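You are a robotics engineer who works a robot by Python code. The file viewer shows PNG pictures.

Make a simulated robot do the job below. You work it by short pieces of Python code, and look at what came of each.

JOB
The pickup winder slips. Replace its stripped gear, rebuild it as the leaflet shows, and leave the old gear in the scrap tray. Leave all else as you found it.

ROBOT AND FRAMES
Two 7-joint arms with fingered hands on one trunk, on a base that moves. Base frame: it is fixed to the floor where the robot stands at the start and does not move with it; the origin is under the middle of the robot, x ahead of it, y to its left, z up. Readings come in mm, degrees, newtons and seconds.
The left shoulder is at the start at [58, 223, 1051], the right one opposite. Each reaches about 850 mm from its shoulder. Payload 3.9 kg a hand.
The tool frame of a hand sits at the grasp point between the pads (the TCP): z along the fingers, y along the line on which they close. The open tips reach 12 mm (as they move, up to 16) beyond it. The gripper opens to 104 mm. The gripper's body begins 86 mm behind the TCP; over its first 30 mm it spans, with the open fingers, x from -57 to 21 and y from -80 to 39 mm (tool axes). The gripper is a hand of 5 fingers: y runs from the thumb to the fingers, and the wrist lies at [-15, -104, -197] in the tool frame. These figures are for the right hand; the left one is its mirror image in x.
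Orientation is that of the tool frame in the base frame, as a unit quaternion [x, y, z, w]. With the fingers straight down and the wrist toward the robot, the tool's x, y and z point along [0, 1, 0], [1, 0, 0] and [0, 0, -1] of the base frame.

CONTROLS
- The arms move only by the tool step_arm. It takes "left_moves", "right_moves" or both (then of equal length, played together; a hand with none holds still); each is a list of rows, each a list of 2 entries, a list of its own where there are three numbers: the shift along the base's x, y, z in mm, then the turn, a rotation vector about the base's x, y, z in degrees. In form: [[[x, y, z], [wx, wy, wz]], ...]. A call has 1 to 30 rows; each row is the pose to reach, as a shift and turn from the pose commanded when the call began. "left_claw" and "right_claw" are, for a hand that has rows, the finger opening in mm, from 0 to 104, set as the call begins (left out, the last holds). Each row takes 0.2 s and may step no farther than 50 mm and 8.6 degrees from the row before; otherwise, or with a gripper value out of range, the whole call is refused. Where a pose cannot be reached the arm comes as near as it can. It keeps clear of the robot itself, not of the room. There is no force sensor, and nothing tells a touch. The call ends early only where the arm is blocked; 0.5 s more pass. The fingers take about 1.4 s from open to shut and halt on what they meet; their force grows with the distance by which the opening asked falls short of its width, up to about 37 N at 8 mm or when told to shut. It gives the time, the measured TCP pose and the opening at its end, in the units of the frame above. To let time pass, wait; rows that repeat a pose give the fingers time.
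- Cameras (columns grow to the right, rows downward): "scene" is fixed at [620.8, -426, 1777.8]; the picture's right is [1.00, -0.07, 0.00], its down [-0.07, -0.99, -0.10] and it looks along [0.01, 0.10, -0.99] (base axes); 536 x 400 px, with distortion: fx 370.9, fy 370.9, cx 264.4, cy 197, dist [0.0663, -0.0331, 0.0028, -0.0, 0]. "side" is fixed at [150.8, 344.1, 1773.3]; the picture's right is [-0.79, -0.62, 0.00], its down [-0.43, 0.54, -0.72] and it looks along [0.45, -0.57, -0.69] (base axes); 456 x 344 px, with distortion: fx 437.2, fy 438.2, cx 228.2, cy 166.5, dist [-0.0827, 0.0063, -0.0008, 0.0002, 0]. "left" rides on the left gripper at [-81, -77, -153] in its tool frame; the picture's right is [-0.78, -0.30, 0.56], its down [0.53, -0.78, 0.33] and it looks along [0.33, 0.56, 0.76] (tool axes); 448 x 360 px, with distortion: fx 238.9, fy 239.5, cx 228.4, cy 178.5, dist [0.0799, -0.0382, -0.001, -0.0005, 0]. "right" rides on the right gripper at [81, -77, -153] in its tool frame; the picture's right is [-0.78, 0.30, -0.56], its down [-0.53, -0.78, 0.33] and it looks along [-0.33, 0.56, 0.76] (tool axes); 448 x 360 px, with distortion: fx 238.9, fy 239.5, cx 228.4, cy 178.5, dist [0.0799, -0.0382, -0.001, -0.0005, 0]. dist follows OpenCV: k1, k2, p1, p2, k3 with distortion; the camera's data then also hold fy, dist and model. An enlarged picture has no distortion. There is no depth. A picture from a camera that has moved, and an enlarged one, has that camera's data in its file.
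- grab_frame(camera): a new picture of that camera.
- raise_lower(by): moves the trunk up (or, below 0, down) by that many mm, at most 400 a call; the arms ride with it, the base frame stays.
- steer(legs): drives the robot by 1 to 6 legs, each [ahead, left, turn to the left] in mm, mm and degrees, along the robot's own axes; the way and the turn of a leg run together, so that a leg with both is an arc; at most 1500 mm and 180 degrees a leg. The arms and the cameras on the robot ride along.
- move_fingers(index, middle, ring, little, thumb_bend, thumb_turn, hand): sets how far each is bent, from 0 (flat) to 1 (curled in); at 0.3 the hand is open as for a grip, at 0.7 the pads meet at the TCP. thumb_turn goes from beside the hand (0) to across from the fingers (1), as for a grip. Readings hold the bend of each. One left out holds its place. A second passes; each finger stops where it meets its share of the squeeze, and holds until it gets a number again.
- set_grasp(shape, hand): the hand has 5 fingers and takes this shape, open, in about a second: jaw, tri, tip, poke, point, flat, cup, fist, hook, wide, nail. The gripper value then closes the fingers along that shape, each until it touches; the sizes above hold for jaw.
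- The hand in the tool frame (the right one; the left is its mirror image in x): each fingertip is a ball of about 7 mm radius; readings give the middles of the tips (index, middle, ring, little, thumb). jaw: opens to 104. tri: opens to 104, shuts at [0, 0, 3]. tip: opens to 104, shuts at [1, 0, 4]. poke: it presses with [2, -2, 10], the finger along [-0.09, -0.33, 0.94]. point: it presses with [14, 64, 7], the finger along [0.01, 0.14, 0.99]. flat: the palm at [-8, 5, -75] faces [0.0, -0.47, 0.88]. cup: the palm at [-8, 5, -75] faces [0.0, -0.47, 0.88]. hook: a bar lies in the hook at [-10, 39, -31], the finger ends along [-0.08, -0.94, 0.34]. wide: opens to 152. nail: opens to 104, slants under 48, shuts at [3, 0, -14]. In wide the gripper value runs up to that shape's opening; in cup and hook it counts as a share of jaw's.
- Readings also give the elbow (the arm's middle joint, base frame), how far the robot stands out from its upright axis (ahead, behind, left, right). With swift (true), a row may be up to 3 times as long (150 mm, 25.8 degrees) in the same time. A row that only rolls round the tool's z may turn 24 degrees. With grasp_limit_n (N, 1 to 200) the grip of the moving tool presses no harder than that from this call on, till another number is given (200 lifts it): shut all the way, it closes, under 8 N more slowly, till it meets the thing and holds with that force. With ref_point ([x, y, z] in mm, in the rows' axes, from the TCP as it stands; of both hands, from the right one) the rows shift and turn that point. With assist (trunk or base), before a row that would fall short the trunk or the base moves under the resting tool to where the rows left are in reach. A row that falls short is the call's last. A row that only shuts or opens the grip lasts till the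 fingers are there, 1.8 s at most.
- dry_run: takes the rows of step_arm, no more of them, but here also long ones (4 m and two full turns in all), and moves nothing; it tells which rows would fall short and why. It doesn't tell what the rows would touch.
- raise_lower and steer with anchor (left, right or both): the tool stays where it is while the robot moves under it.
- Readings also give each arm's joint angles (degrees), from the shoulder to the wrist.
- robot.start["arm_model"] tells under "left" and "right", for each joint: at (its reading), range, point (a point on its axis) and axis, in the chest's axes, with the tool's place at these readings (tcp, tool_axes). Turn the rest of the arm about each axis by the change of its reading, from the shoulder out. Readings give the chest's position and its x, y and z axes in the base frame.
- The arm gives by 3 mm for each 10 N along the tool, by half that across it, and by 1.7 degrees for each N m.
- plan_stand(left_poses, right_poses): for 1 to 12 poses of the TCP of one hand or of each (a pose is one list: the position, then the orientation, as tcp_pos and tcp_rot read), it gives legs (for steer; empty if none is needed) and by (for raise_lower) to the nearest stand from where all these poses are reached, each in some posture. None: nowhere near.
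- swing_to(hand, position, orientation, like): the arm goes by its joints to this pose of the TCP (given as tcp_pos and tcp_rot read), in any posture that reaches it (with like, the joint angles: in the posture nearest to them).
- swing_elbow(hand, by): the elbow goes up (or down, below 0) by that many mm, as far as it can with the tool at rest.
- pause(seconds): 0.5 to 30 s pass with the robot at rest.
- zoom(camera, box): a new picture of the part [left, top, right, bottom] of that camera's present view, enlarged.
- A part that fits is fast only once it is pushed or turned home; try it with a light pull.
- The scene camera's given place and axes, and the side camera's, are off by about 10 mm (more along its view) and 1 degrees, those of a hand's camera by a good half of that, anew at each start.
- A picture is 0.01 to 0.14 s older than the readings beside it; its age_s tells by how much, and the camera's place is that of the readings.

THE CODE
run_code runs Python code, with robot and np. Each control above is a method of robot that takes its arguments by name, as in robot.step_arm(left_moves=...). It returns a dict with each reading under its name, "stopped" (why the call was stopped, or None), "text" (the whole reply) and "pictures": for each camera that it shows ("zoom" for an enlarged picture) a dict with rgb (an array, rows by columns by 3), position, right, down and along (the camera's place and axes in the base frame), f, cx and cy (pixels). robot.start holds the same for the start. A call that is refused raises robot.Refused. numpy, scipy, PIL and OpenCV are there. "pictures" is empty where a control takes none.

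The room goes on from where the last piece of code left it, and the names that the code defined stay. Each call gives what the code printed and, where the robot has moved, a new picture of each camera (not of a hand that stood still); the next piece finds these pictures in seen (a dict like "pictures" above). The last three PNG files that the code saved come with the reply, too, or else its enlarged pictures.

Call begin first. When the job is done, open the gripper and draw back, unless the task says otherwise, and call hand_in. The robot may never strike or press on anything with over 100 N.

Request:
begin()

```text
The code runs in /workdir/runs/start0.
time_s: 0.0
left_tcp_pos: [503.3, 13.6, 974.3]
left_tcp_rot: [0.707, 0.707, 0.0, -0.002]
left_finger_gap: 103.5
left_shape: jaw
left_bend: [0.3, 0.3, 0.3, 0.3, 0.3, 0.97]
left_fingertips: [[-6.6, 57.9, 3.0], [11.2, 60.0, 3.6], [28.1, 59.9, -0.2], [42.9, 56.9, -19.7], [0.0, -59.2, 2.6]]
left_joint angles: [90.6, 13.9, -56.6, 106.5, 48.3, -115.2, 69.2]
left_elbow: [377.8, 286.4, 1012.6]
right_tcp_pos: [446.3, -386.1, 984.0]
right_tcp_rot: [0.707, 0.707, 0.0, 0.0]
right_finger_gap: 103.7
right_shape: jaw
right_bend: [0.3, 0.3, 0.3, 0.3, 0.3, 0.97]
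right_fingertips: [[5.5, 57.8, 2.8], [-10.6, 59.1, 3.7], [-28.5, 59.1, 0.3], [-43.4, 57.1, -18.7], [0.4, -58.5, 1.9]]
right_joint angles: [12.9, 106.7, 11.7, 118.3, 91.8, -63.3, 34.5]
right_elbow: [72.6, -535.9, 1152.8]
trunk travel left (down, up): [-175.0, 216.0]
robot x, y, heading: [0.6, 0.1, 0.0]
stands out: [580.0, 424.0, 352.0, 613.0]
chest position: [20.4, -1.0, 1056.4]
chest axes: [[0.9858, 0.0003, -0.168], [0.0, 1.0, 0.0018], [0.168, -0.0017, 0.9858]]
at 0 s; pictures: scene, right, left, side
```

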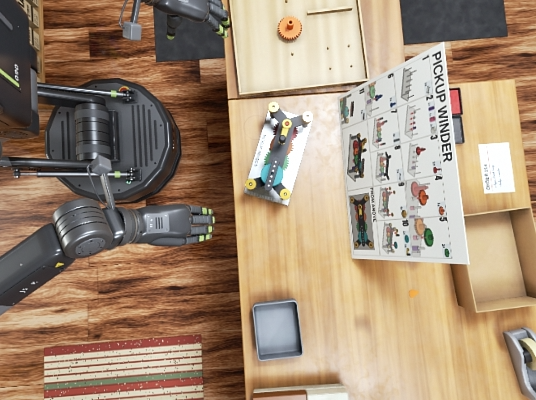

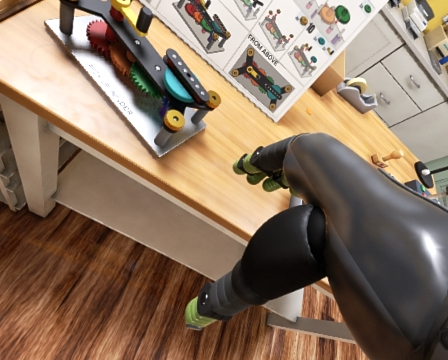

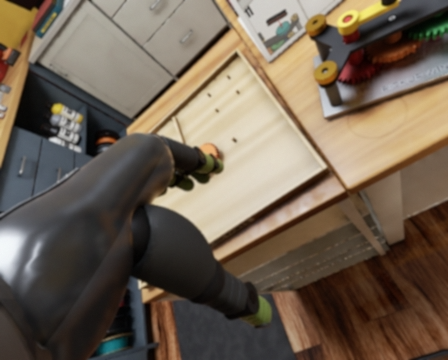

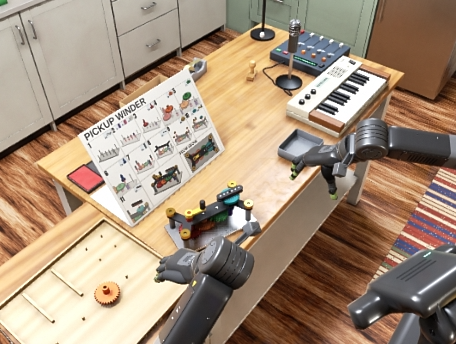

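```python
from PIL import Image
import cv2, json
def save(p,name,scale=1):
    im=Image.fromarray(p['rgb'])
    if scale!=1: im=im.resize((int(im.width*scale),int(im.height*scale)),Image.LANCZOS)
    im.save(name)
r=robot.zoom(camera='scene',box=[330,30,480,275]); p=r['pictures']['zoom']; print(p['rgb'].shape, {k:v for k,v in p.items() if k!='rgb'})
Image.fromarray(np.rot90(p['rgb'])).save('a.png')
r=robot.zoom(camera='scene',box=[220,90,340,215]); save(r['pictures']['zoom'],'b.png')
r=robot.zoom(camera='side',box=[70,60,240,230]); save(r['pictures']['zoom'],'c.png')
print(robot.start.keys()); print(robot.start['arm_model'])
```

```text
(396, 536, 3) {'position': array([ 620.8, -426. , 1777.8]), 'right': array([ 0.9972, -0.0746,  0.    ]), 'down': array([-0.0742, -0.9922, -0.1006]), 'along': array([ 0.0075,  0.1003, -0.9949]), 'f': 604.2, 'cx': 94.3, 'cy': 269.3, 'age_s': 0.075}
dict_keys(['stopped', 'text', 'time_s', 'left_tcp_pos', 'left_tcp_rot', 'left_finger_gap', 'left_shape', 'left_bend', 'left_fingertips', 'left_joint angles', 'left_elbow', 'right_tcp_pos', 'right_tcp_rot', 'right_finger_gap', 'right_shape', 'right_bend', 'right_fingertips', 'right_joint angles', 'right_elbow', 'trunk travel left (down, up)', 'robot x, y, heading', 'stands out', 'chest position', 'chest axes', 'pictures', 'arm_model'])
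{'left': {'at': [90.6, 13.94, -56.63, 106.48, 48.31, -115.21, 69.22], 'range': [[-66.0, 170.0], [-23.0, 147.0], [-147.0, 147.0], [2.0, 144.0], [-164.0, 164.0], [-115.0, 115.0], [-172.0, 172.0]], 'point': [[38.4, 155.4, 0.2], [38.5, 224.9, 0.0], [133.8, 248.6, 1.1], [360.3, 287.5, 14.8], [371.4, 205.8, 69.2], [353.1, 32.1, 177.7], [393.1, 32.1, 140.0]], 'axis': [[-0.0003, -1.0, 0.0017], [-0.0119, 0.0018, 0.9999], [-0.9706, -0.2406, -0.0111], [0.1422, -0.5353, -0.8326], [0.089, 0.8446, -0.5279], [-0.6416, -0.3567, -0.679], [-0.7272, 0.0014, 0.6865]], 'slides': [False, False, False, False, False, False, False], 'tcp': [489.1, 16.8, 0.8], 'tool_axes': [[-0.0004, 1.0, -0.0024], [0.9859, 0.0008, 0.1676], [0.1676, -0.0023, -0.9858]]}, 'right': {'at': [12.89, 106.66, 11.68, 118.33, 91.76, -63.33, 34.51], 'range': [[-66.0, 170.0], [-23.0, 147.0], [-147.0, 147.0], [2.0, 144.0], [-164.0, 164.0], [-115.0, 115.0], [-172.0, 172.0]], 'point': [[38.3, -151.7, 0.7], [38.3, -221.2, 0.8], [32.0, -315.3, 28.4], [35.4, -533.7, 101.1], [123.4, -501.0, 131.8], [294.6, -397.0, 178.4], [334.6, -397.2, 140.7]], 'axis': [[-0.0003, -1.0, 0.0017], [-0.9745, -0.0001, -0.2245], [-0.0647, -0.9575, 0.281], [-0.4079, 0.2823, 0.8683], [0.8323, 0.5059, 0.2265], [0.3876, -0.8234, 0.4145], [0.7277, -0.0027, -0.6859]], 'slides': [False, False, False, False, False, False, False], 'tcp': [430.7, -382.7, 1.5], 'tool_axes': [[0.0012, 1.0, -0.0027], [0.9857, -0.0007, 0.1684], [0.1684, -0.0029, -0.9857]]}}
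at 0 s; pictures: a.png, b.png, c.png
```

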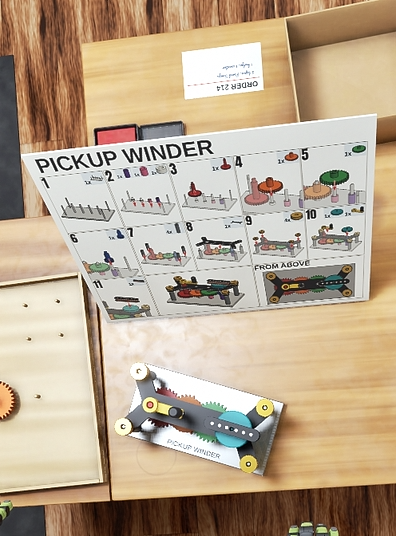

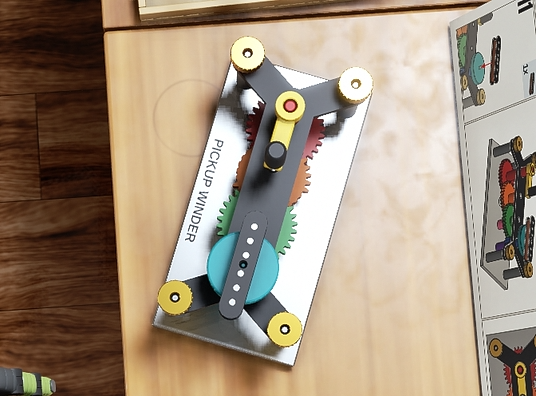

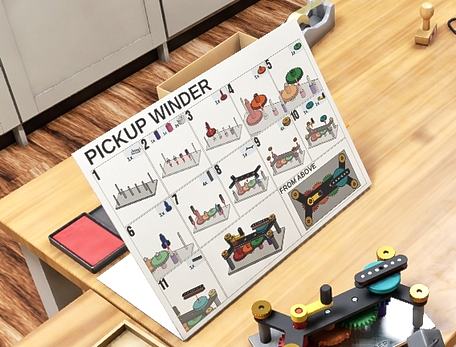

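```python
def zoom(cam,box):
    return robot.zoom(camera=cam,box=box)['pictures']['zoom']
p1=zoom('scene',[385,45,470,135]); p2=zoom('scene',[385,115,470,205]);p3=zoom('scene',[385,180,470,270])
for n,p in zip('abc',(p1,p2,p3)):
    Image.fromarray(np.rot90(p['rgb'])).resize((792,1072),Image.LANCZOS).crop((0,150,792,920)).save(n+'.png')
```

```text
at 0 s; pictures: a.png, b.png, c.png
```

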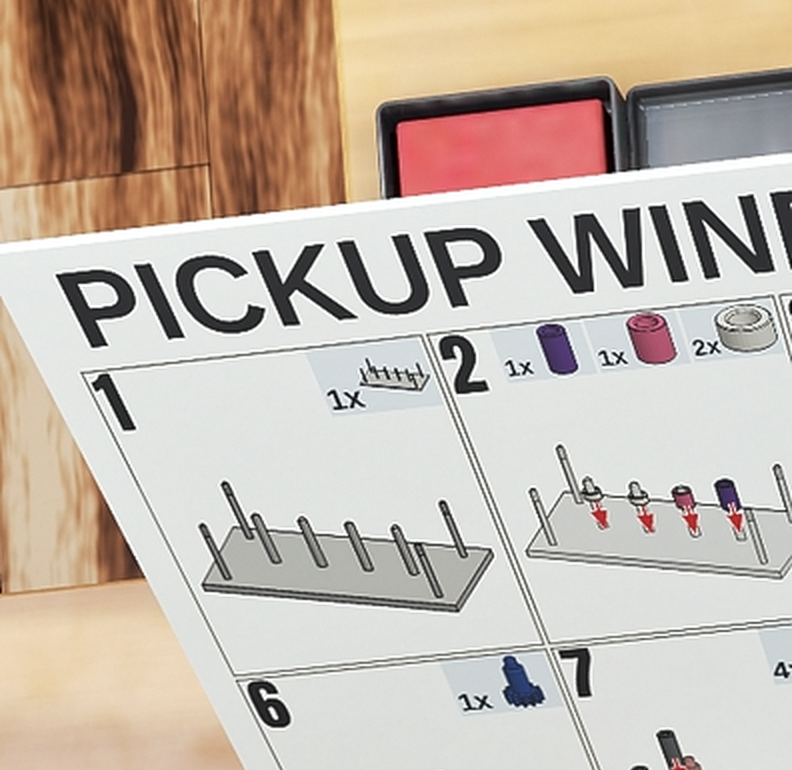

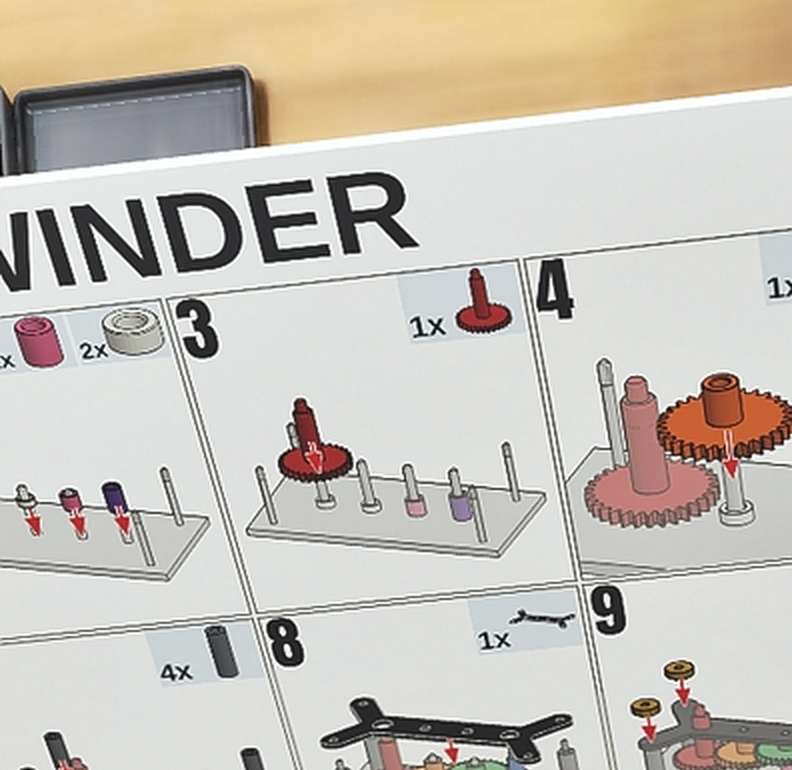

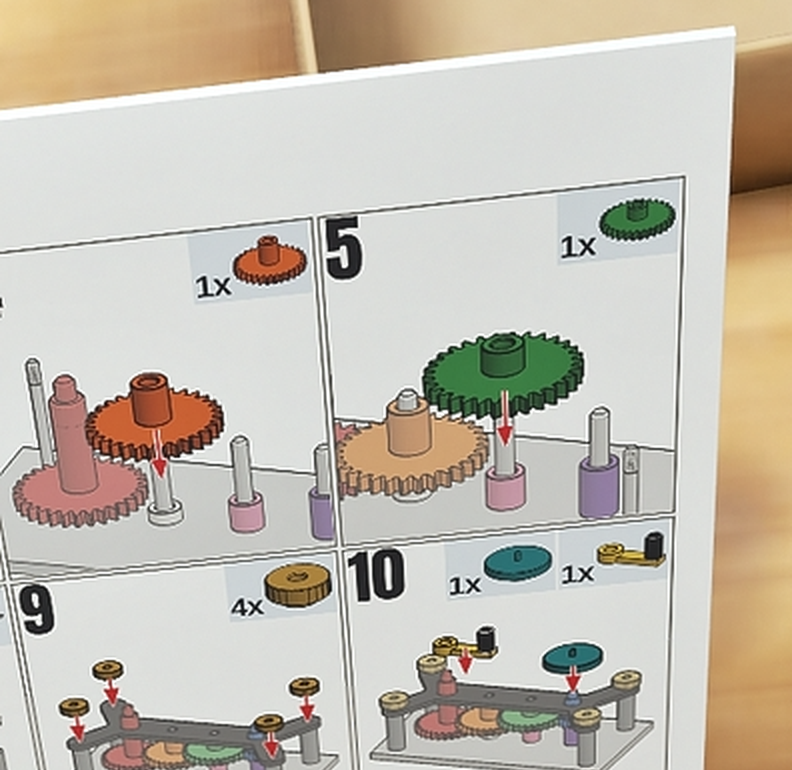

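```python
p1=zoom('scene',[335,70,415,150]); p2=zoom('scene',[335,125,415,205]);p3=zoom('scene',[340,185,420,265])
for n,p in zip('abc',(p1,p2,p3)):
    Image.fromarray(np.rot90(p['rgb'])).resize((990,1340),Image.LANCZOS).crop((0,170,990,1170)).save(n+'.png')
```

```text
at 0 s; pictures: a.png, b.png, c.png
```

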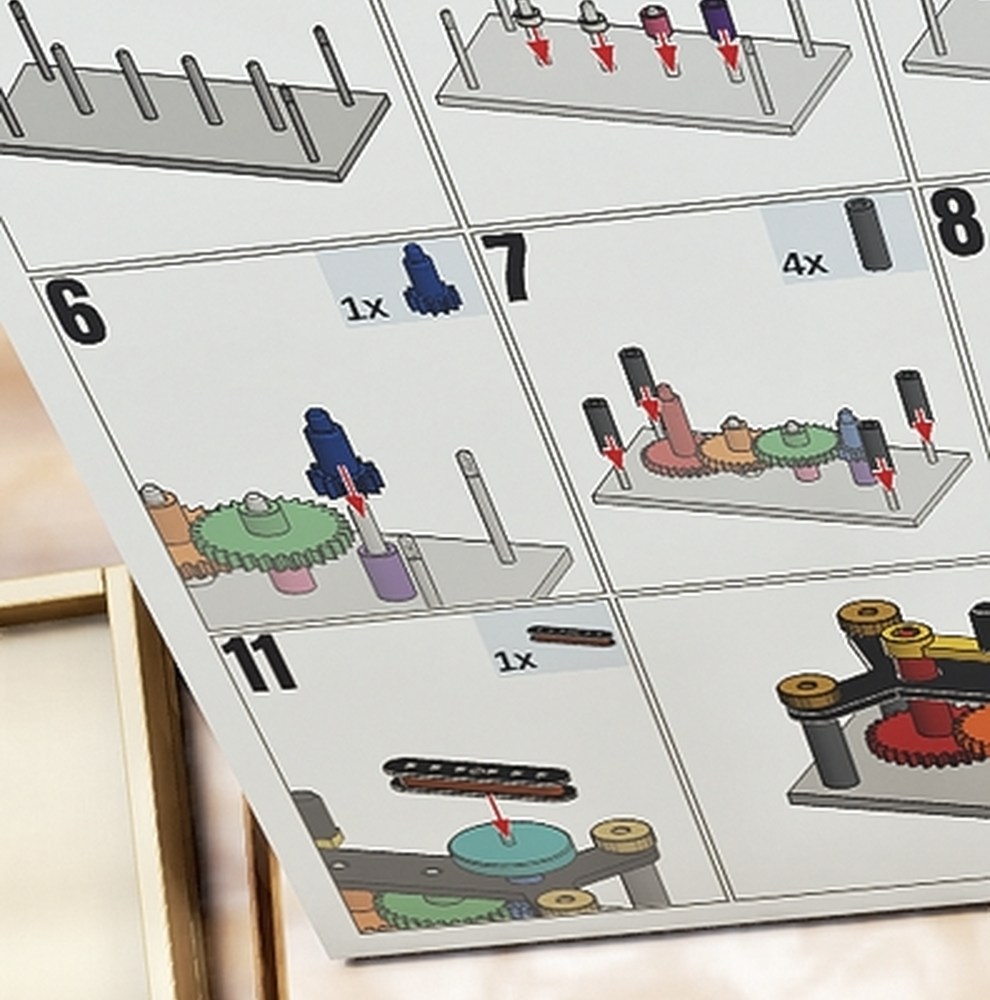

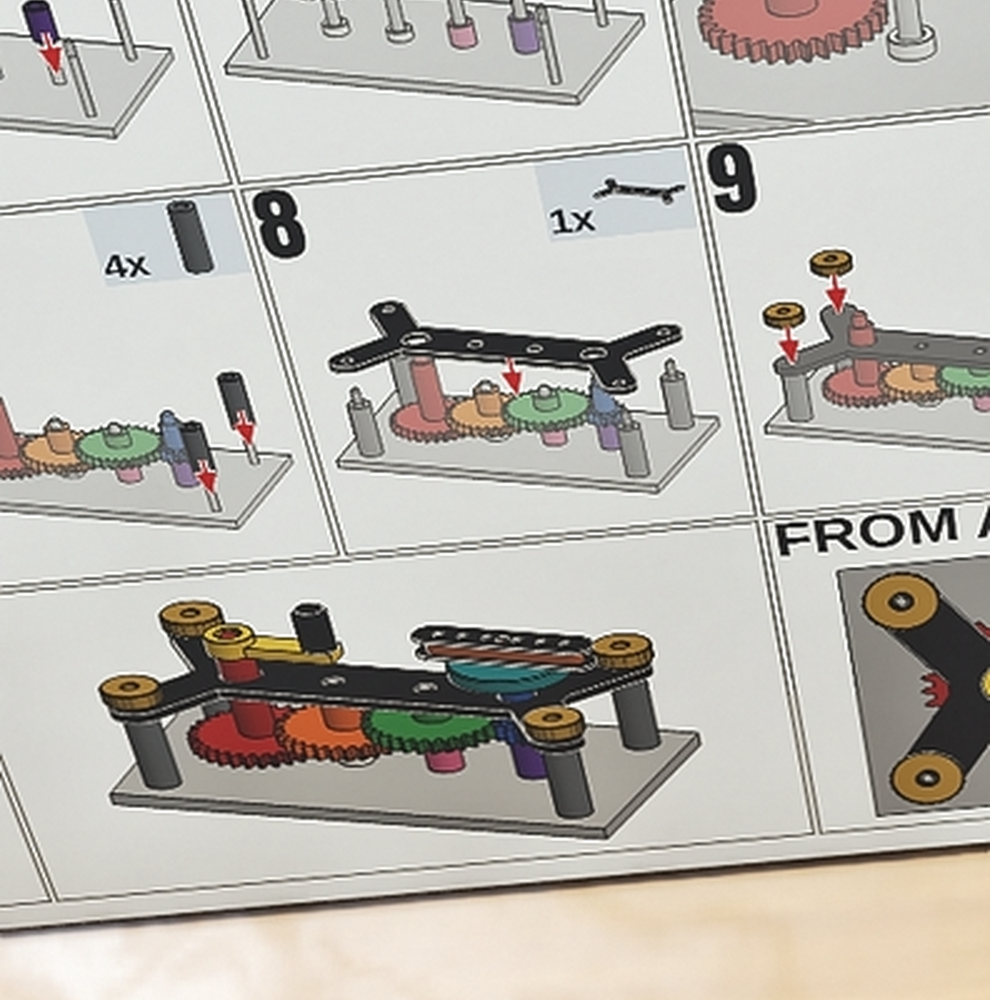

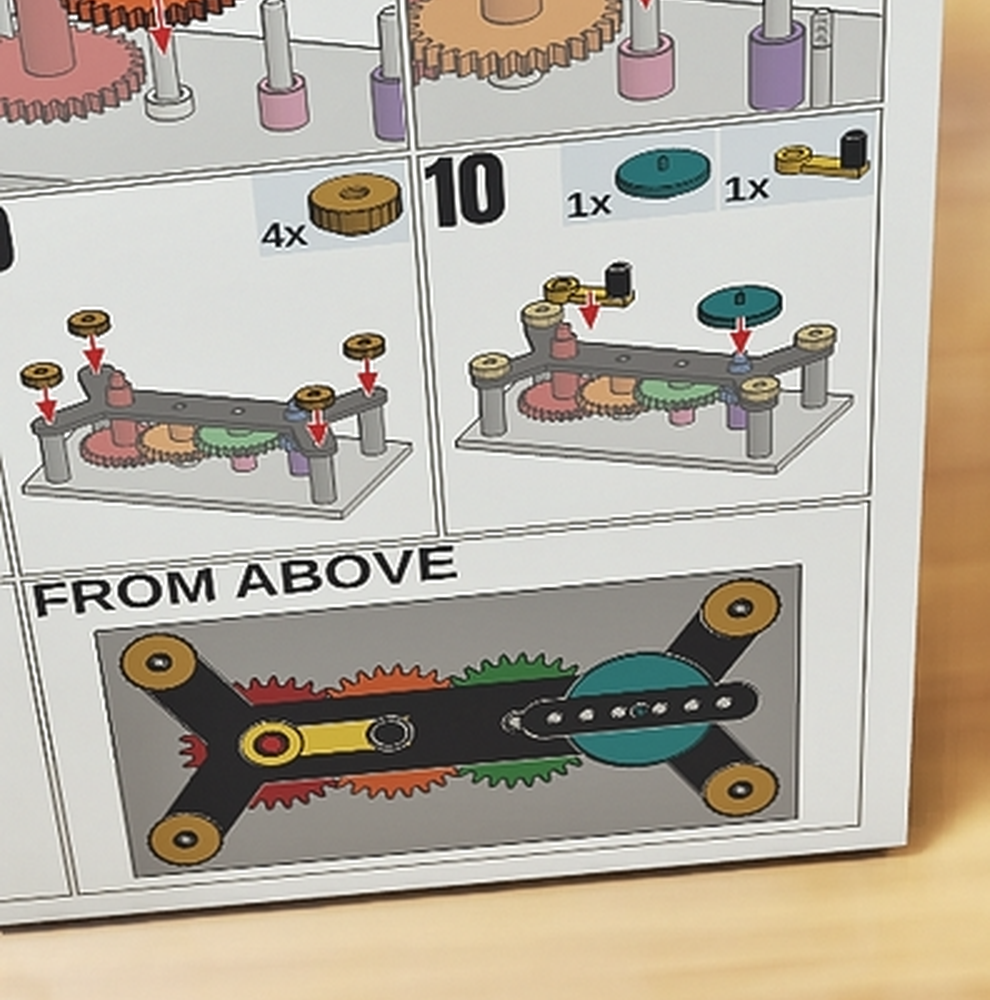

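```python
save(zoom('scene',[225,0,375,100]),'a.png',2)
save(zoom('side',[0,215,180,344]),'b.png',2)
save(zoom('side',[160,170,265,260]),'c.png',2)
```

```text
at 0 s; pictures: a.png, b.png, c.png
```

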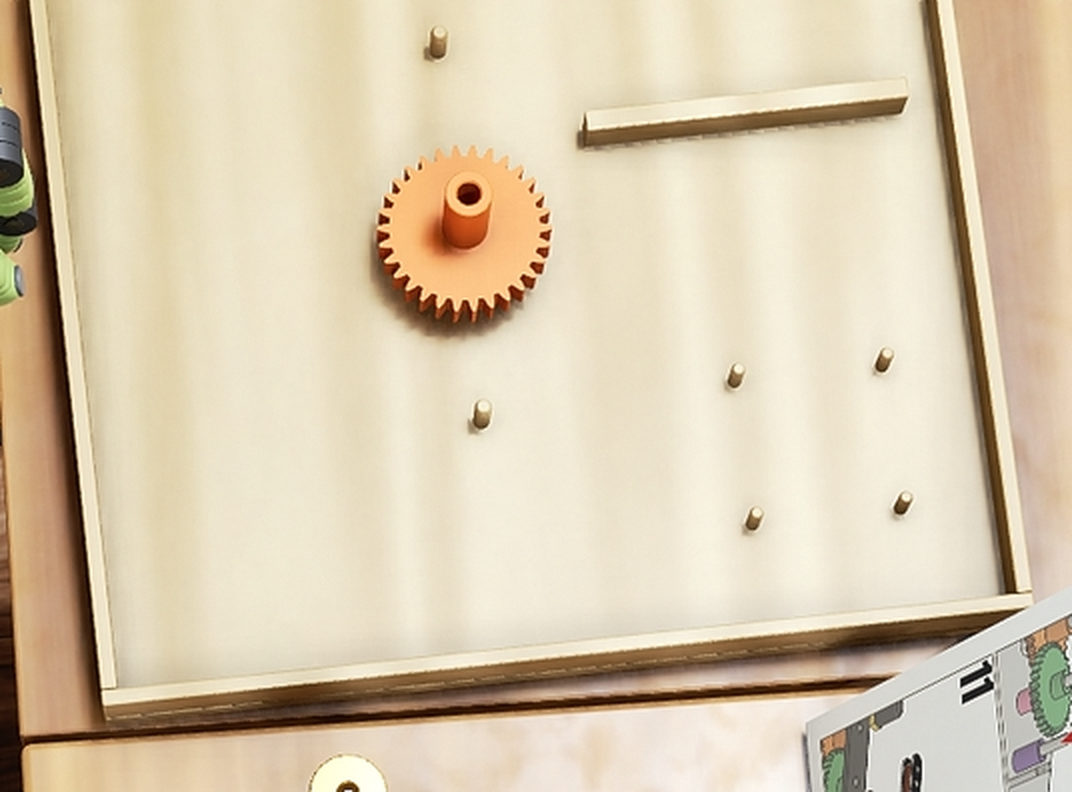

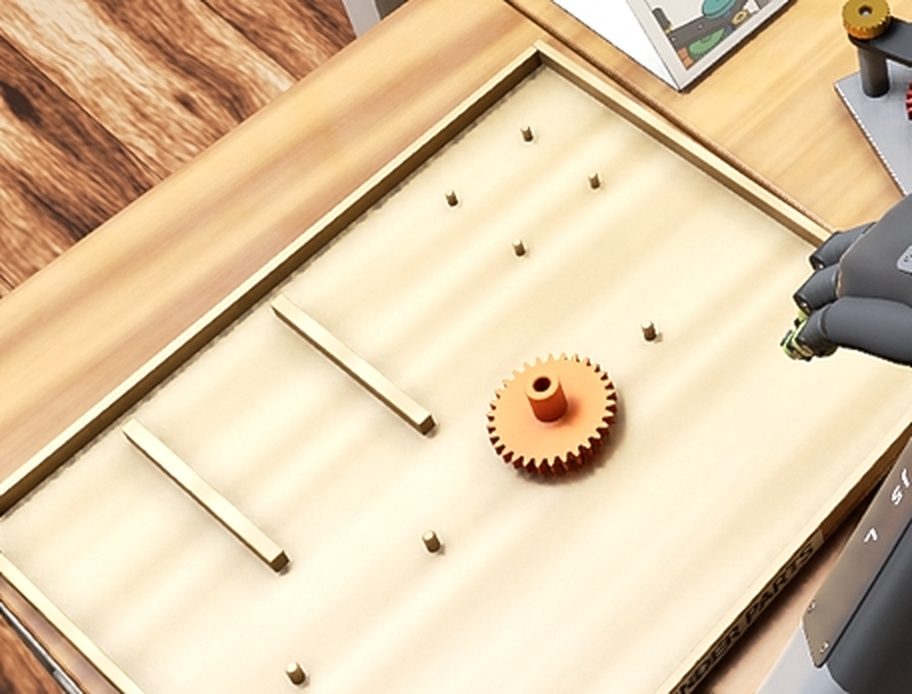

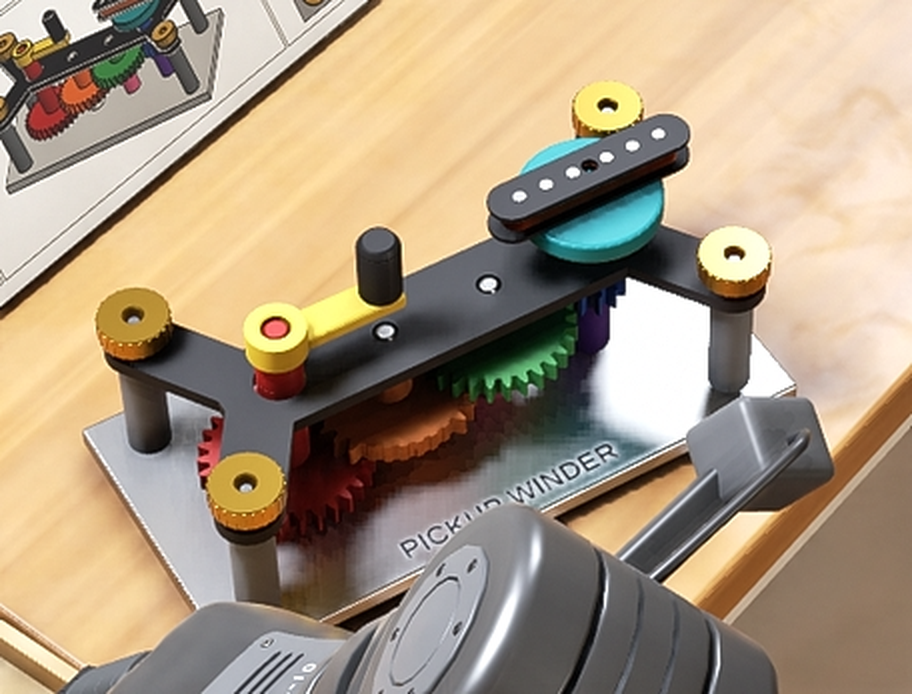

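```python
save(zoom('right',[40,0,240,165]),'a.png',2)
save(zoom('scene',[240,95,320,155]),'b.png',2)
save(zoom('scene',[235,150,315,210]),'c.png',2)
```

```text
at 0 s; pictures: a.png, b.png, c.png
```

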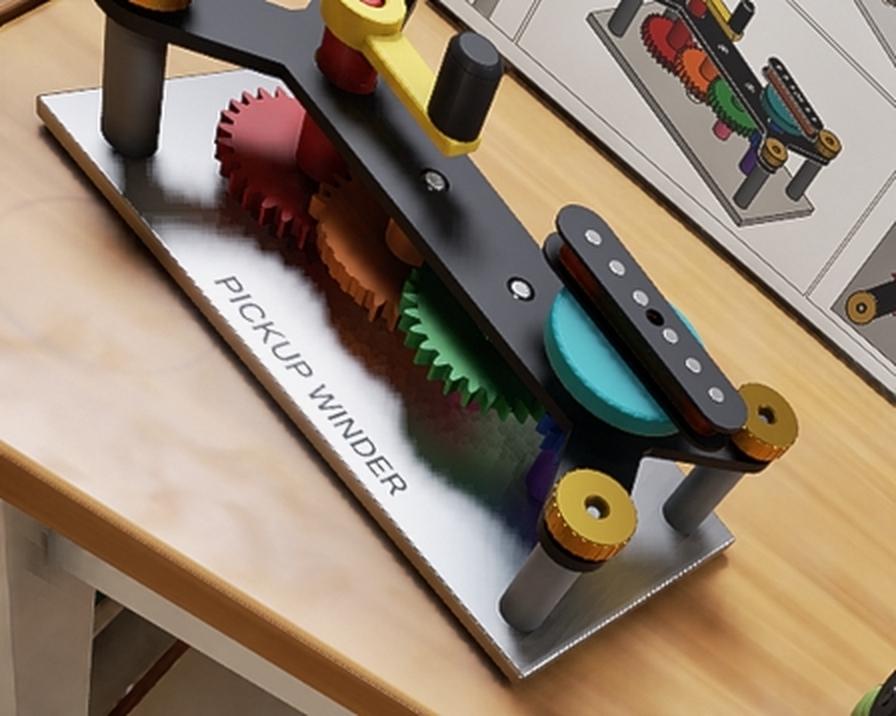

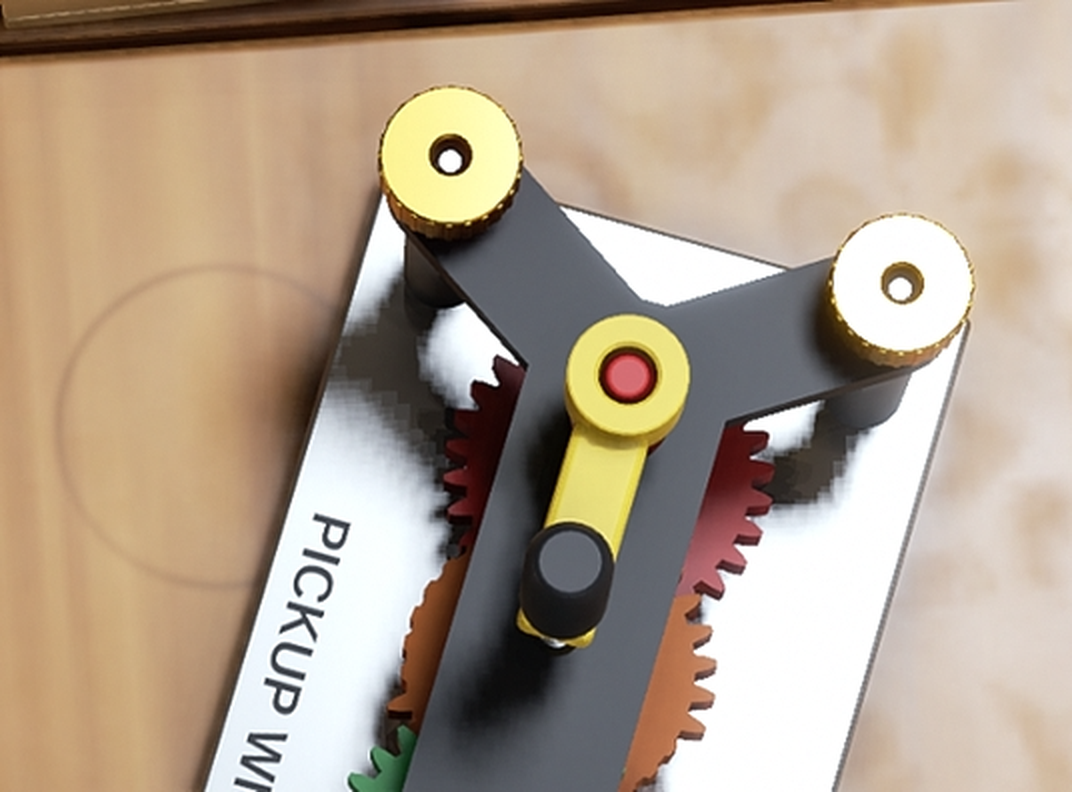

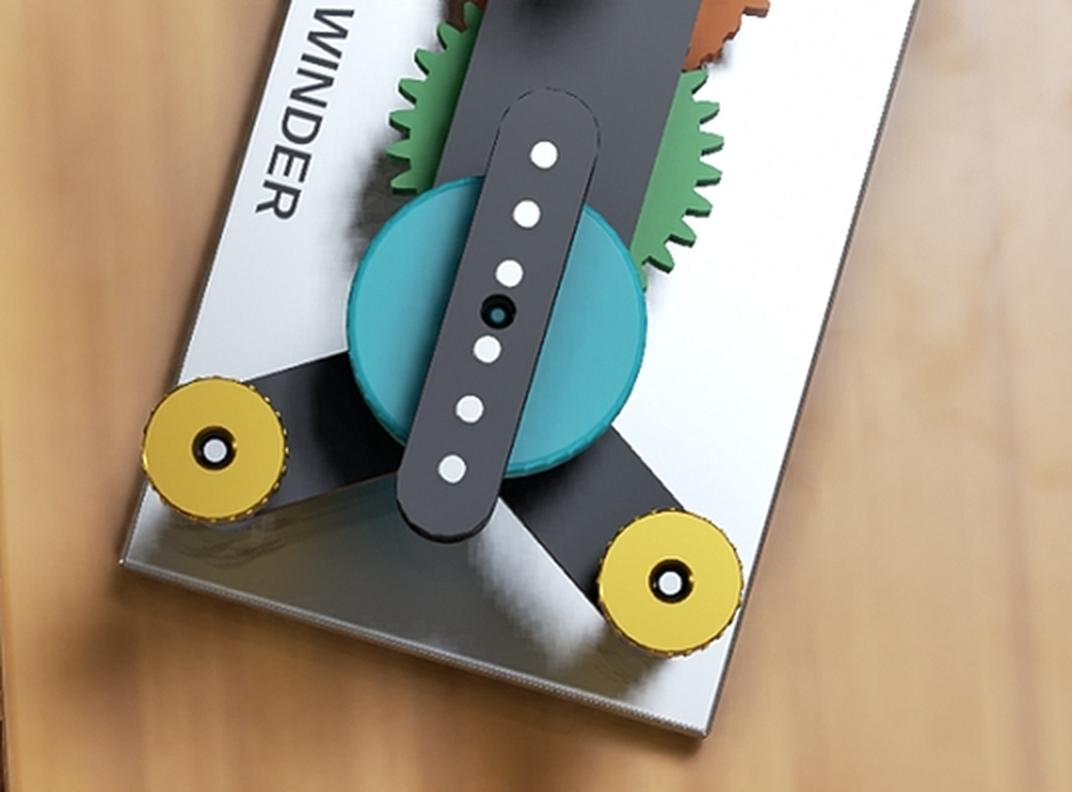

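```python
import time
from scipy.spatial.transform import Rotation as Rot
from scipy.optimize import least_squares
np.set_printoptions(precision=2,suppress=True,linewidth=160)
def ray(p,u,v):
    d=np.array(p['right'])*(u-p['cx'])/p['f']+np.array(p['down'])*(v-p['cy'])/p.get('fy',p['f'])+np.array(p['along'])
    return np.array(p['position'],float),d/np.linalg.norm(d)
def tri(rays):
    A=np.zeros((3,3));b=np.zeros(3)
    for o,d in rays:
        M=np.eye(3)-np.outer(d,d);A+=M;b+=M@o
    X=np.linalg.solve(A,b)
    return X,[float(np.linalg.norm(np.cross(X-o,d))) for o,d in rays]
def onz(p,u,v,z):
    o,d=ray(p,u,v);return o+d*(z-o[2])/d[2]
S1=zoom('scene',[240,95,320,155]);S2=zoom('scene',[235,150,315,210]);D1=zoom('side',[160,170,265,260]);R1=zoom('right',[40,0,240,165])
S3=zoom('scene',[225,0,375,100]);D2=zoom('side',[0,215,180,344])
def h(p,u,v,s=2): return ray(p,(u+.5)/s-.5,(v+.5)/s-.5)
print('nut NL',tri([h(S1,450,155),h(D1,245,481)]))
print('nut FL',tri([h(S1,902,283),h(D1,133,314)]))
print('nut NR',tri([h(S2,214,448),h(D1,734,252),h(R1,596,508)]))
print('nut FR',tri([h(S2,670,580),h(D1,607,104),h(R1,767,414)]))
print('bob',tri([h(S2,498,312),h(D1,590,164),h(R1,654,317)]))
print('crank hub',tri([h(S1,628,376),h(D1,275,328)]))
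print('knob',tri([h(S1,568,561),h(D1,378,242),h(R1,473,51)]))
print('corner NR',tri([h(S2,122,562),h(D1,795,385),h(R1,521,676)]))
print('corner FR',tri([h(S2,708,735),h(R1,735,539)]))
print('gear hub',tri([h(S3,468,193),h(D2,541,384)]))
for a,b in [((438,32),(431,537)),((483,405),(649,326)),((737,369),(519,244)),((886,353),(451,194)),((756,512),(594,177)),((905,496),(528,130))]:
    print('peg',tri([h(S3,*a),h(D2,*b)]))
print({k:v for k,v in robot.start['pictures']['right'].items() if k!='rgb'})
print({k:v for k,v in R1.items() if k!='rgb'})
```

```text
nut NL (array([ 661.48, -118.89,  890.15]), [5.812248754279181, 5.81224875427915])
nut FL (array([ 742.75, -149.41,  887.73]), [6.795839035061179, 6.795839035061205])
nut NR (array([ 594.23, -308.09,  878.62]), [7.488074300545758, 0.860569659832273, 7.005280354022425])
nut FR (array([ 676.  , -338.93,  877.82]), [7.738476627236884, 1.0572786764255249, 7.003592670024063])
bob (array([ 647.42, -291.02,  904.22]), [7.830478969408938, 1.7114757916809575, 6.463996761140967])
crank hub (array([ 690.21, -166.85,  901.83]), [5.703917516008746, 5.703917516008374])
knob (array([ 677.68, -209.31,  913.61]), [9.074309159692605, 3.656224108862387, 6.207339577191548])
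corner NR (array([ 572.02, -319.98,  810.04]), [7.595623850298976, 0.8027940770756783, 7.39793353196475])
corner FR (array([ 685.83, -363.06,  806.88]), [7.755445647153766, 7.755445647153876])
gear hub (array([720.53, 106.29, 864.37]), [8.961437002706466, 8.961437002706695])
peg (array([716.39, 184.73, 837.78]), [10.51404734852836, 10.514047348528365])
peg (array([722.71,  42.12, 832.75]), [9.25287972961449, 9.252879729614593])
peg (array([817.49,  49.82, 829.55]), [10.186674026944987, 10.18667402694487])
peg (array([872.75,  51.55, 829.21]), [10.810718410356829, 10.810718410356518])
peg (array([820.19,  -4.5 , 827.54]), [9.767704091871305, 9.76770409187099])
peg (array([874.92,  -3.07, 827.33]), [10.741789483614573, 10.741789483614442])
{'position': array([ 369.7, -304.8, 1138.5]), 'right': array([ 0.3 , -0.78,  0.56]), 'down': array([-0.78, -0.53, -0.33]), 'along': array([ 0.55, -0.33, -0.76]), 'f': 238.9, 'cx': 228.4, 'cy': 178.5, 'fy': 239.5, 'dist': array([ 0.08, -0.04, -0.  , -0.  ,  0.  ]), 'model': 'radial', 'age_s': 0.043}
{'position': array([ 369.7, -304.8, 1138.5]), 'right': array([ 0.3 , -0.78,  0.56]), 'down': array([-0.78, -0.53, -0.33]), 'along': array([ 0.55, -0.33, -0.76]), 'f': 537.0, 'cx': 415.5, 'cy': 387.2, 'age_s': 0.043}
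at 0 s; pictures: 020_zoom.png, 021_zoom.png, 022_zoom.png
```

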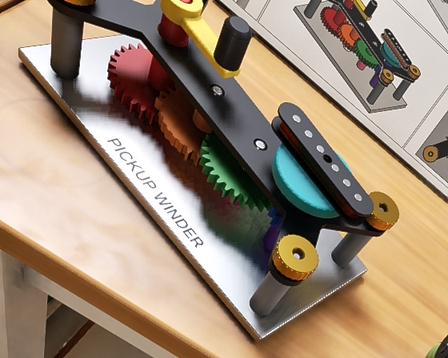

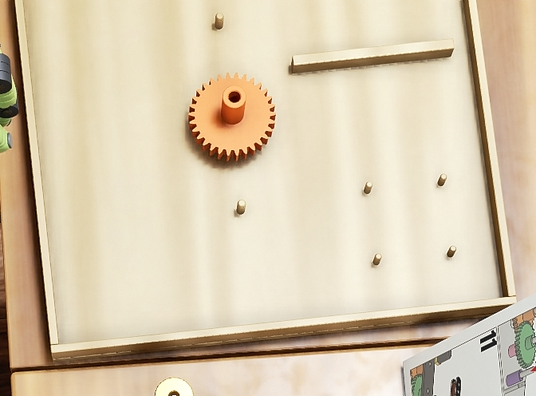

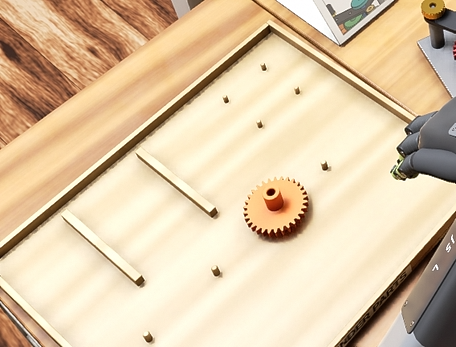

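```python
def uray(p,u,v):
    if 'dist' in p:
        K=np.array([[p['f'],0,p['cx']],[0,p['fy'],p['cy']],[0,0,1.]])
        x,y=cv2.undistortPoints(np.array([[[u,v]]],float),K,np.array(p['dist'],float))[0,0]
        d=np.array(p['right'])*x+np.array(p['down'])*y+np.array(p['along'])
        return np.array(p['position'],float),d/np.linalg.norm(d)
    return ray(p,u,v)
sp=robot.start['pictures']
for n,a,b in [('leaf BL',(340,95),(130,226)),('leaf BR',(352,258),(224,148)),('leaf TL',(443,42),(78,135)),('leaf TR',(468,263),(187,67))]:
    print(n,tri([uray(sp['scene'],*a),uray(sp['side'],*b)]))
for n,a in [('scrap1',(252,305)),('scrap2',(297,299)),('scrap3',(303,355)),('scrap4',(258,361)),('edge',(228,98)),('edge2',(245,390))]:
    o,d=uray(sp['scene'],*a);print(n,o+d*(820-o[2])/d[2])
last=robot.start
def pose(hand,r=None):
    r=r or last
    return np.array(r[hand+'_tcp_pos'],float),Rot.from_quat(r[hand+'_tcp_rot'])
cmd={hd:pose(hd) for hd in('left','right')}
R0=Rot.from_matrix(np.array([[0,1,0],[1,0,0],[0,0,-1.]]).T)
def RZ(yaw,pitch=0,roll=0):
    # yaw about base z; pitch about (yawed) y, positive = fingers point forward
    return Rot.from_euler('z',yaw,degrees=True)*Rot.from_euler('y',-pitch,degrees=True)*Rot.from_euler('x',roll,degrees=True)*R0
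def mkrows(hand,wps,step=25,astep=6):
    p0,r0=cmd[hand];rows=[];pa,ra=p0,r0
    for pb,rb in wps:
        pb=np.array(pb,float); rb=ra if rb is None else rb
        rv=(rb*ra.inv()).as_rotvec()
        n=max(1,int(np.ceil(np.linalg.norm(pb-pa)/step-1e-6)),int(np.ceil(np.degrees(np.linalg.norm(rv))/astep-1e-6)))
        for i in range(1,n+1):
            rows.append((pa+(pb-pa)*i/n,Rot.from_rotvec(rv*i/n)*ra))
        pa,ra=pb,rb
    return rows
def rel(hand,rows):
    p0,r0=cmd[hand]
    return [[(p-p0).tolist(),np.degrees((r*r0.inv()).as_rotvec()).tolist()] for p,r in rows]
def play(hand,rows,claw=None,quiet=False,**kw):
    global last
    for i in range(0,len(rows),30):
        ch=rows[i:i+30]
        a={hand+'_moves':rel(hand,ch)}
        if claw is not None and i==0:a[hand+'_claw']=claw
        last=robot.step_arm(**a,**kw)
        if last['stopped']:
            print('STOPPED',last['stopped']);cmd[hand]=pose(hand);print(last['text'][:600]);break
        cmd[hand]=ch[-1]
    if not quiet: st(hand)
    return last
def st(hand):
    p,r=pose(hand);pc,rc=cmd[hand]
    print(hand,'t',last['time_s'],'pos',p,'err',p-pc,'rerr',np.degrees((r*rc.inv()).as_rotvec()),'gap',last[hand+'_finger_gap'],'J',np.round(last[hand+'_joint angles']).astype(int))
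def go(hand,p=None,r=None,step=25,astep=6,claw=None,**kw):
    if p is None:p=cmd[hand][0]
    return play(hand,mkrows(hand,[(p,r)],step,astep),claw,**kw)
def dry(hand,wps):
    rows=mkrows(hand,wps,1e4,90)
    return robot.dry_run(**{hand+'_moves':rel(hand,rows)})['text']
print(dry('right',[([450,-386,1040],None),([650,-300,1000],None),([680,-200,900],None),([750,-150,880],None)]))
print(dry('left',[([503,13,1040],None),([720,100,1000],None),([720,100,850],None),([870,0,850],None)]))
```

```text
leaf BL (array([840.9 , -77.62, 818.97]), [8.74221463191345, 8.742214631913376])
leaf BR (array([ 838.34, -502.95,  809.92]), [2.3609033673835693, 2.360903367383367])
leaf TL (array([ 986.7 ,  -83.36, 1071.81]), [11.095970559554793, 11.09597055955483])
leaf TR (array([ 991.98, -508.27, 1059.88]), [6.044545929789546, 6.044545929789386])
scrap1 [ 576.79 -598.01  820.  ]
scrap2 [ 690.42 -591.84  820.  ]
scrap3 [ 693.52 -725.08  820.  ]
scrap4 [ 582.26 -730.88  820.  ]
edge [551.29 -58.27 820.  ]
edge2 [ 546.09 -794.3   820.  ]
right hand would fall short: row 4 (row 4: joint 1, 2 at its end (1 is at the shoulder); short by 80.0 mm and 0.0 degrees; another posture of the arm reaches the last pose; with assist the robot looks for a place from which the rows are in reach)
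right fingertips at the last pose, as now bent (base frame): [[807.0, -143.0, 878.0], [808.0, -160.0, 877.0], [808.0, -177.0, 881.0], [806.0, -192.0, 900.0], [690.0, -149.0, 879.0]]
left hand would fall short: row 4 (row 4: the arm is stretched; short by 112.0 mm and 0.0 degrees; no clear posture reaches the last pose from here; it does with the base 200.0 mm ahead and 0.0 to the left; with assist the robot looks for a place from which the rows are in reach)
left fingertips at the last pose, as now bent (base frame): [[927.0, -5.0, 848.0], [928.0, 12.0, 847.0], [929.0, 29.0, 851.0], [926.0, 44.0, 870.0], [810.0, 1.0, 849.0]]
at 0 s; pictures: scene, side
```

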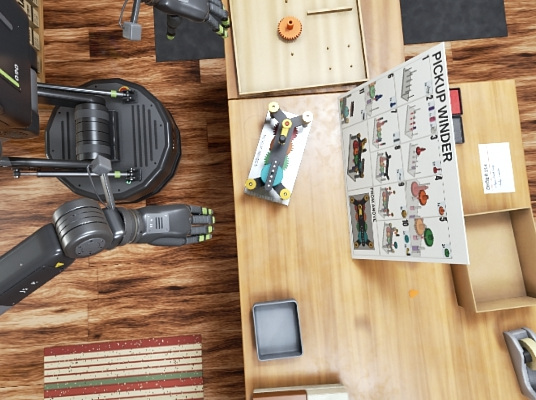

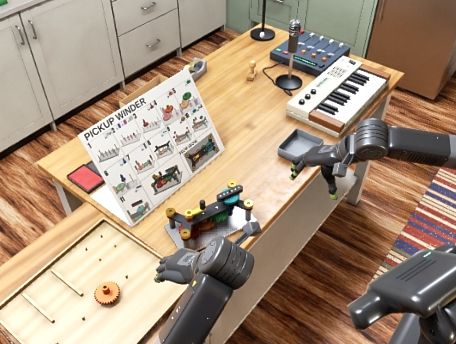

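```python
AM=robot.start['arm_model']
def rodr(a,t):
    K=np.array([[0,-a[2],a[1]],[a[2],0,-a[0]],[-a[1],a[0],0]]);return np.eye(3)+np.sin(t)*K+(1-np.cos(t))*K@K
def fk(hand,q,pts=False):
    m=AM[hand];R=np.eye(3);t=np.zeros(3);P=[];A=[]
    for i in range(7):
        a=np.array(m['axis'][i]);a=a/np.linalg.norm(a);c=np.array(m['point'][i])
        P.append(R@c+t);A.append(R@a)
        Ri=rodr(a,np.radians(q[i]-m['at'][i]));t=R@(c-Ri@c)+t;R=R@Ri
    p=R@np.array(m['tcp'])+t;Rt=R@np.array(m['tool_axes']).T
    return (p,Rt,np.array(P),np.array(A)) if pts else (p,Rt)
def chest(r=None):
    r=r or last
    return np.array(r['chest position'],float),np.array(r['chest axes'],float).T
def ik(hand,p,R,ch,q0,margin=3,it=60):
    cp,cR=ch;pl=cR.T@(np.array(p,float)-cp);Rl=cR.T@R.as_matrix()
    rg=np.array(AM[hand]['range']);lo,hi=rg[:,0]+margin,rg[:,1]-margin;q=np.clip(np.array(q0,float),lo,hi)
    for k in range(it):
        x,Rt,P,A=fk(hand,q,True)
        e=np.r_[pl-x,200*Rot.from_matrix(Rl@Rt.T).as_rotvec()]
        if np.linalg.norm(e)<.3:break
        J=np.vstack([np.cross(A,x-P).T,200*A.T])
        dq=J.T@np.linalg.solve(J@J.T+25*np.eye(6),e)
        fr=~(((q<=lo+1e-6)&(dq<0))|((q>=hi-1e-6)&(dq>0)))
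        if not fr.all():
            Jf=J*fr;dq=Jf.T@np.linalg.solve(Jf@Jf.T+25*np.eye(6),e)
        dq=np.degrees(dq);dq*=min(1,20/max(1e-9,np.abs(dq).max()));q=np.clip(q+dq,lo,hi)
    return q,np.linalg.norm(e)
for hd in('left','right'):
    x,Rt,P,A=fk(hd,last[hd+'_joint angles'],True);cp,cR=chest();print(cR@x+cp);print((cR@P.T).T+cp)
print(robot.plan_stand(right_poses=[list(p)+list(R0.as_quat()) for p in ([745,-150,885],[594,-310,880],[660,-120,885],[640,-660,850],[720,100,860])])['text'])
last=robot.raise_lower(by=120);print(last['text'])
cmd={hd:pose(hd) for hd in('left','right')}
```

```text
[502.54  15.58 975.28]
[[  58.29  154.41 1050.43]
 [  58.35  223.91 1050.34]
 [ 152.5   247.57 1035.45]
 [ 378.11  286.36 1010.98]
 [ 398.1   204.59 1062.65]
 [ 398.1    30.77 1172.48]
 [ 431.22   30.78 1128.61]]
[ 445.39 -383.57  985.24]
[[  58.27 -152.69 1050.38]
 [  58.29 -222.19 1050.36]
 [  56.71 -316.32 1078.52]
 [  72.25 -534.79 1149.38]
 [ 164.16 -502.15 1164.96]
 [ 340.79 -398.24 1182.38]
 [ 373.92 -398.36 1138.52]]
legs: [[75.0, -75.0, 0.0], [0.0, 0.0, 30.0]]
by: 0.0
time_s: 2.0
left_tcp_pos: [503.9, 13.8, 1092.6]
left_tcp_rot: [0.707, 0.708, -0.002, -0.003]
left_finger_gap: 103.5
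left_shape: jaw
left_bend: [0.3, 0.3, 0.3, 0.3, 0.3, 0.97]
left_fingertips: [[-6.6, 57.9, 3.0], [11.2, 60.0, 3.6], [28.1, 59.9, -0.2], [42.9, 56.9, -19.7], [0.0, -59.2, 2.6]]
left_joint angles: [76.4, 9.0, -49.2, 99.0, 36.9, -115.2, 57.4]
left_elbow: [337.4, 261.1, 1103.1]
right_tcp_pos: [446.5, -387.8, 1102.1]
right_tcp_rot: [0.707, 0.707, 0.001, 0.0]
right_finger_gap: 103.7
right_shape: jaw
right_bend: [0.3, 0.3, 0.3, 0.3, 0.3, 0.97]
right_fingertips: [[5.5, 57.8, 2.8], [-10.6, 59.1, 3.7], [-28.5, 59.1, 0.3], [-43.4, 57.1, -18.7], [0.4, -58.5, 1.9]]
right_joint angles: [-7.5, 114.3, 16.0, 112.2, 94.4, -53.6, 33.9]
right_elbow: [62.1, -519.9, 1314.7]
trunk travel left (down, up): [-295.0, 96.0]
robot x, y, heading: [0.6, 0.1, 0.0]
stands out: [580.0, 370.0, 324.0, 599.0]
chest position: [-17.8, -2.3, 1179.0]
chest axes: [[0.9993, 0.0001, -0.0363], [0.0, 1.0, 0.0018], [0.0363, -0.0018, 0.9993]]
at 2 s; pictures: scene, right, left, side
```

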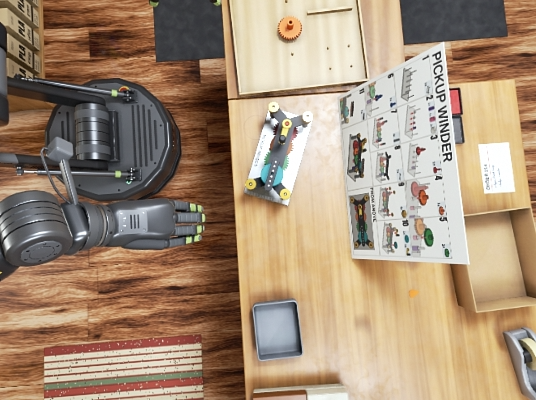

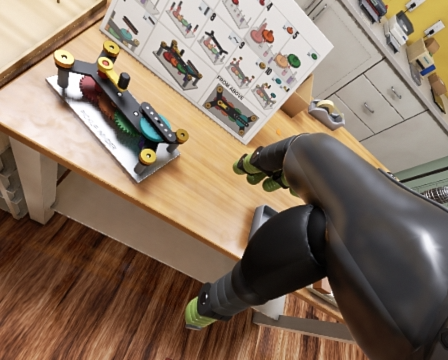

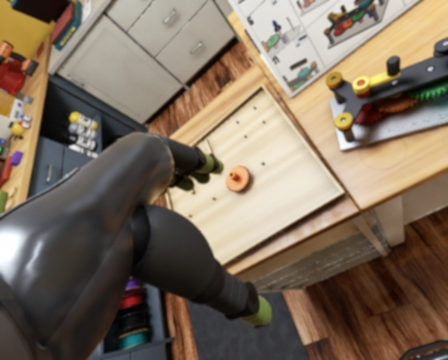

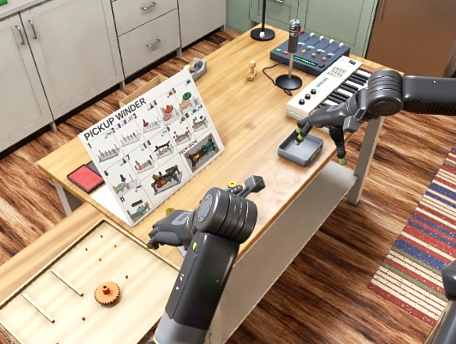

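```python
rng=np.random.default_rng(0)
def reach(hand,p,R,ch,seeds):
    for q0 in seeds:
        q,e=ik(hand,p,R,ch,q0,margin=5,it=40)
        if e<1:return q
    return None
seedsR=[[30,60,10,100,90,-60,30],[60,20,-40,90,30,-90,50],[40,50,-60,80,0,-60,0]]
ch0=chest(); chs=chest(robot.start)
pts={'NL':[660,-118,880],'FL':[742,-149,880],'NR':[594,-308,880],'FR':[676,-339,880],'gear':[720,100,860],'peg':[873,0,830],'scrap':[637,-660,850]}
yaws=list(range(-90,151,15))
t0=time.time()
for nm,c,d in [('hi',ch0,[150,0,0]),('hi',ch0,[200,-60,0]),('lo',chs,[150,0,0])]:
    ch=(c[0]+d,c[1]);print(nm,d,yaws)
    for hd in('right','left'):
      for k,p in pts.items():
        s='';qp=None
        for y in yaws:
            q=reach(hd,p,RZ(y if hd=='right' else -y),ch,([qp] if qp is not None else [])+seedsR[:2]);qp=q
            s+='#' if q is not None else '.'
        print(' ',hd,k.ljust(5),s)
print(time.time()-t0)
```

```text
hi [150, 0, 0] [-90, -75, -60, -45, -30, -15, 0, 15, 30, 45, 60, 75, 90, 105, 120, 135, 150]
  right NL    #################
  right FL    ##############...
  right NR    #################
  right FR    #################
  right gear  ....#########....
  right peg   .................
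  right scrap ########.........
  left NL    ....###########..
  left FL    ......######.....
  left NR    .................
  left FR    .................
  left gear  ###############..
  left peg   .................
  left scrap .................
hi [200, -60, 0] [-90, -75, -60, -45, -30, -15, 0, 15, 30, 45, 60, 75, 90, 105, 120, 135, 150]
  right NL    #################
  right FL    ################.
  right NR    #################
  right FR    #################
  right gear  .....#########...
  right peg   ......###........
  right scrap ###########......
  left NL    #################
  left FL    ...###########...
  left NR    ........#######..
  left FR    .................
  left gear  #################
  left peg   ...#######.......
  left scrap .................
lo [150, 0, 0] [-90, -75, -60, -45, -30, -15, 0, 15, 30, 45, 60, 75, 90, 105, 120, 135, 150]
  right NL    #################
  right FL    ################.
  right NR    #################
  right FR    #################
  right gear  ...############..
  right peg   ....######.......
  right scrap #########........
  left NL    ...#############.
  left FL    .....########....
  left NR    .................
  left FR    .................
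  left gear  #################
  left peg   ....######.......
  left scrap .................
15.94199514389038
at 2 s; pictures: none, as the robot has not moved
```

```python
last=robot.steer(legs=[[190,-40,0]]);print(last['text'])
cmd={hd:pose(hd) for hd in('left','right')}
```

```text
time_s: 4.2
left_tcp_pos: [691.8, -27.6, 1093.1]
left_tcp_rot: [0.707, 0.707, -0.001, -0.004]
left_finger_gap: 103.5
left_shape: jaw
left_bend: [0.3, 0.3, 0.3, 0.3, 0.3, 0.97]
left_fingertips: [[-6.6, 57.9, 3.0], [11.2, 60.0, 3.6], [28.1, 59.9, -0.2], [42.9, 56.9, -19.7], [0.0, -59.2, 2.6]]
left_joint angles: [76.6, 9.0, -49.2, 98.9, 36.9, -115.2, 57.3]
left_elbow: [525.0, 220.7, 1105.7]
right_tcp_pos: [634.0, -425.8, 1103.0]
right_tcp_rot: [0.708, 0.707, 0.0, -0.002]
right_finger_gap: 103.6
right_shape: jaw
right_bend: [0.3, 0.3, 0.3, 0.3, 0.3, 0.97]
right_fingertips: [[5.5, 57.8, 2.8], [-10.6, 59.1, 3.7], [-28.5, 59.1, 0.3], [-43.4, 57.1, -18.7], [0.4, -58.5, 1.9]]
right_joint angles: [-7.6, 114.4, 16.1, 112.1, 94.7, -53.7, 33.8]
right_elbow: [249.1, -560.1, 1311.7]
trunk travel left (down, up): [-295.0, 97.0]
robot x, y, heading: [188.6, -38.6, -0.3]
stands out: [581.0, 370.0, 324.0, 599.0]
chest position: [169.8, -42.4, 1179.9]
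chest axes: [[0.9993, -0.0013, -0.0373], [0.0014, 1.0, 0.0021], [0.0373, -0.0022, 0.9993]]
at 4 s; pictures: scene, right, left, side
```

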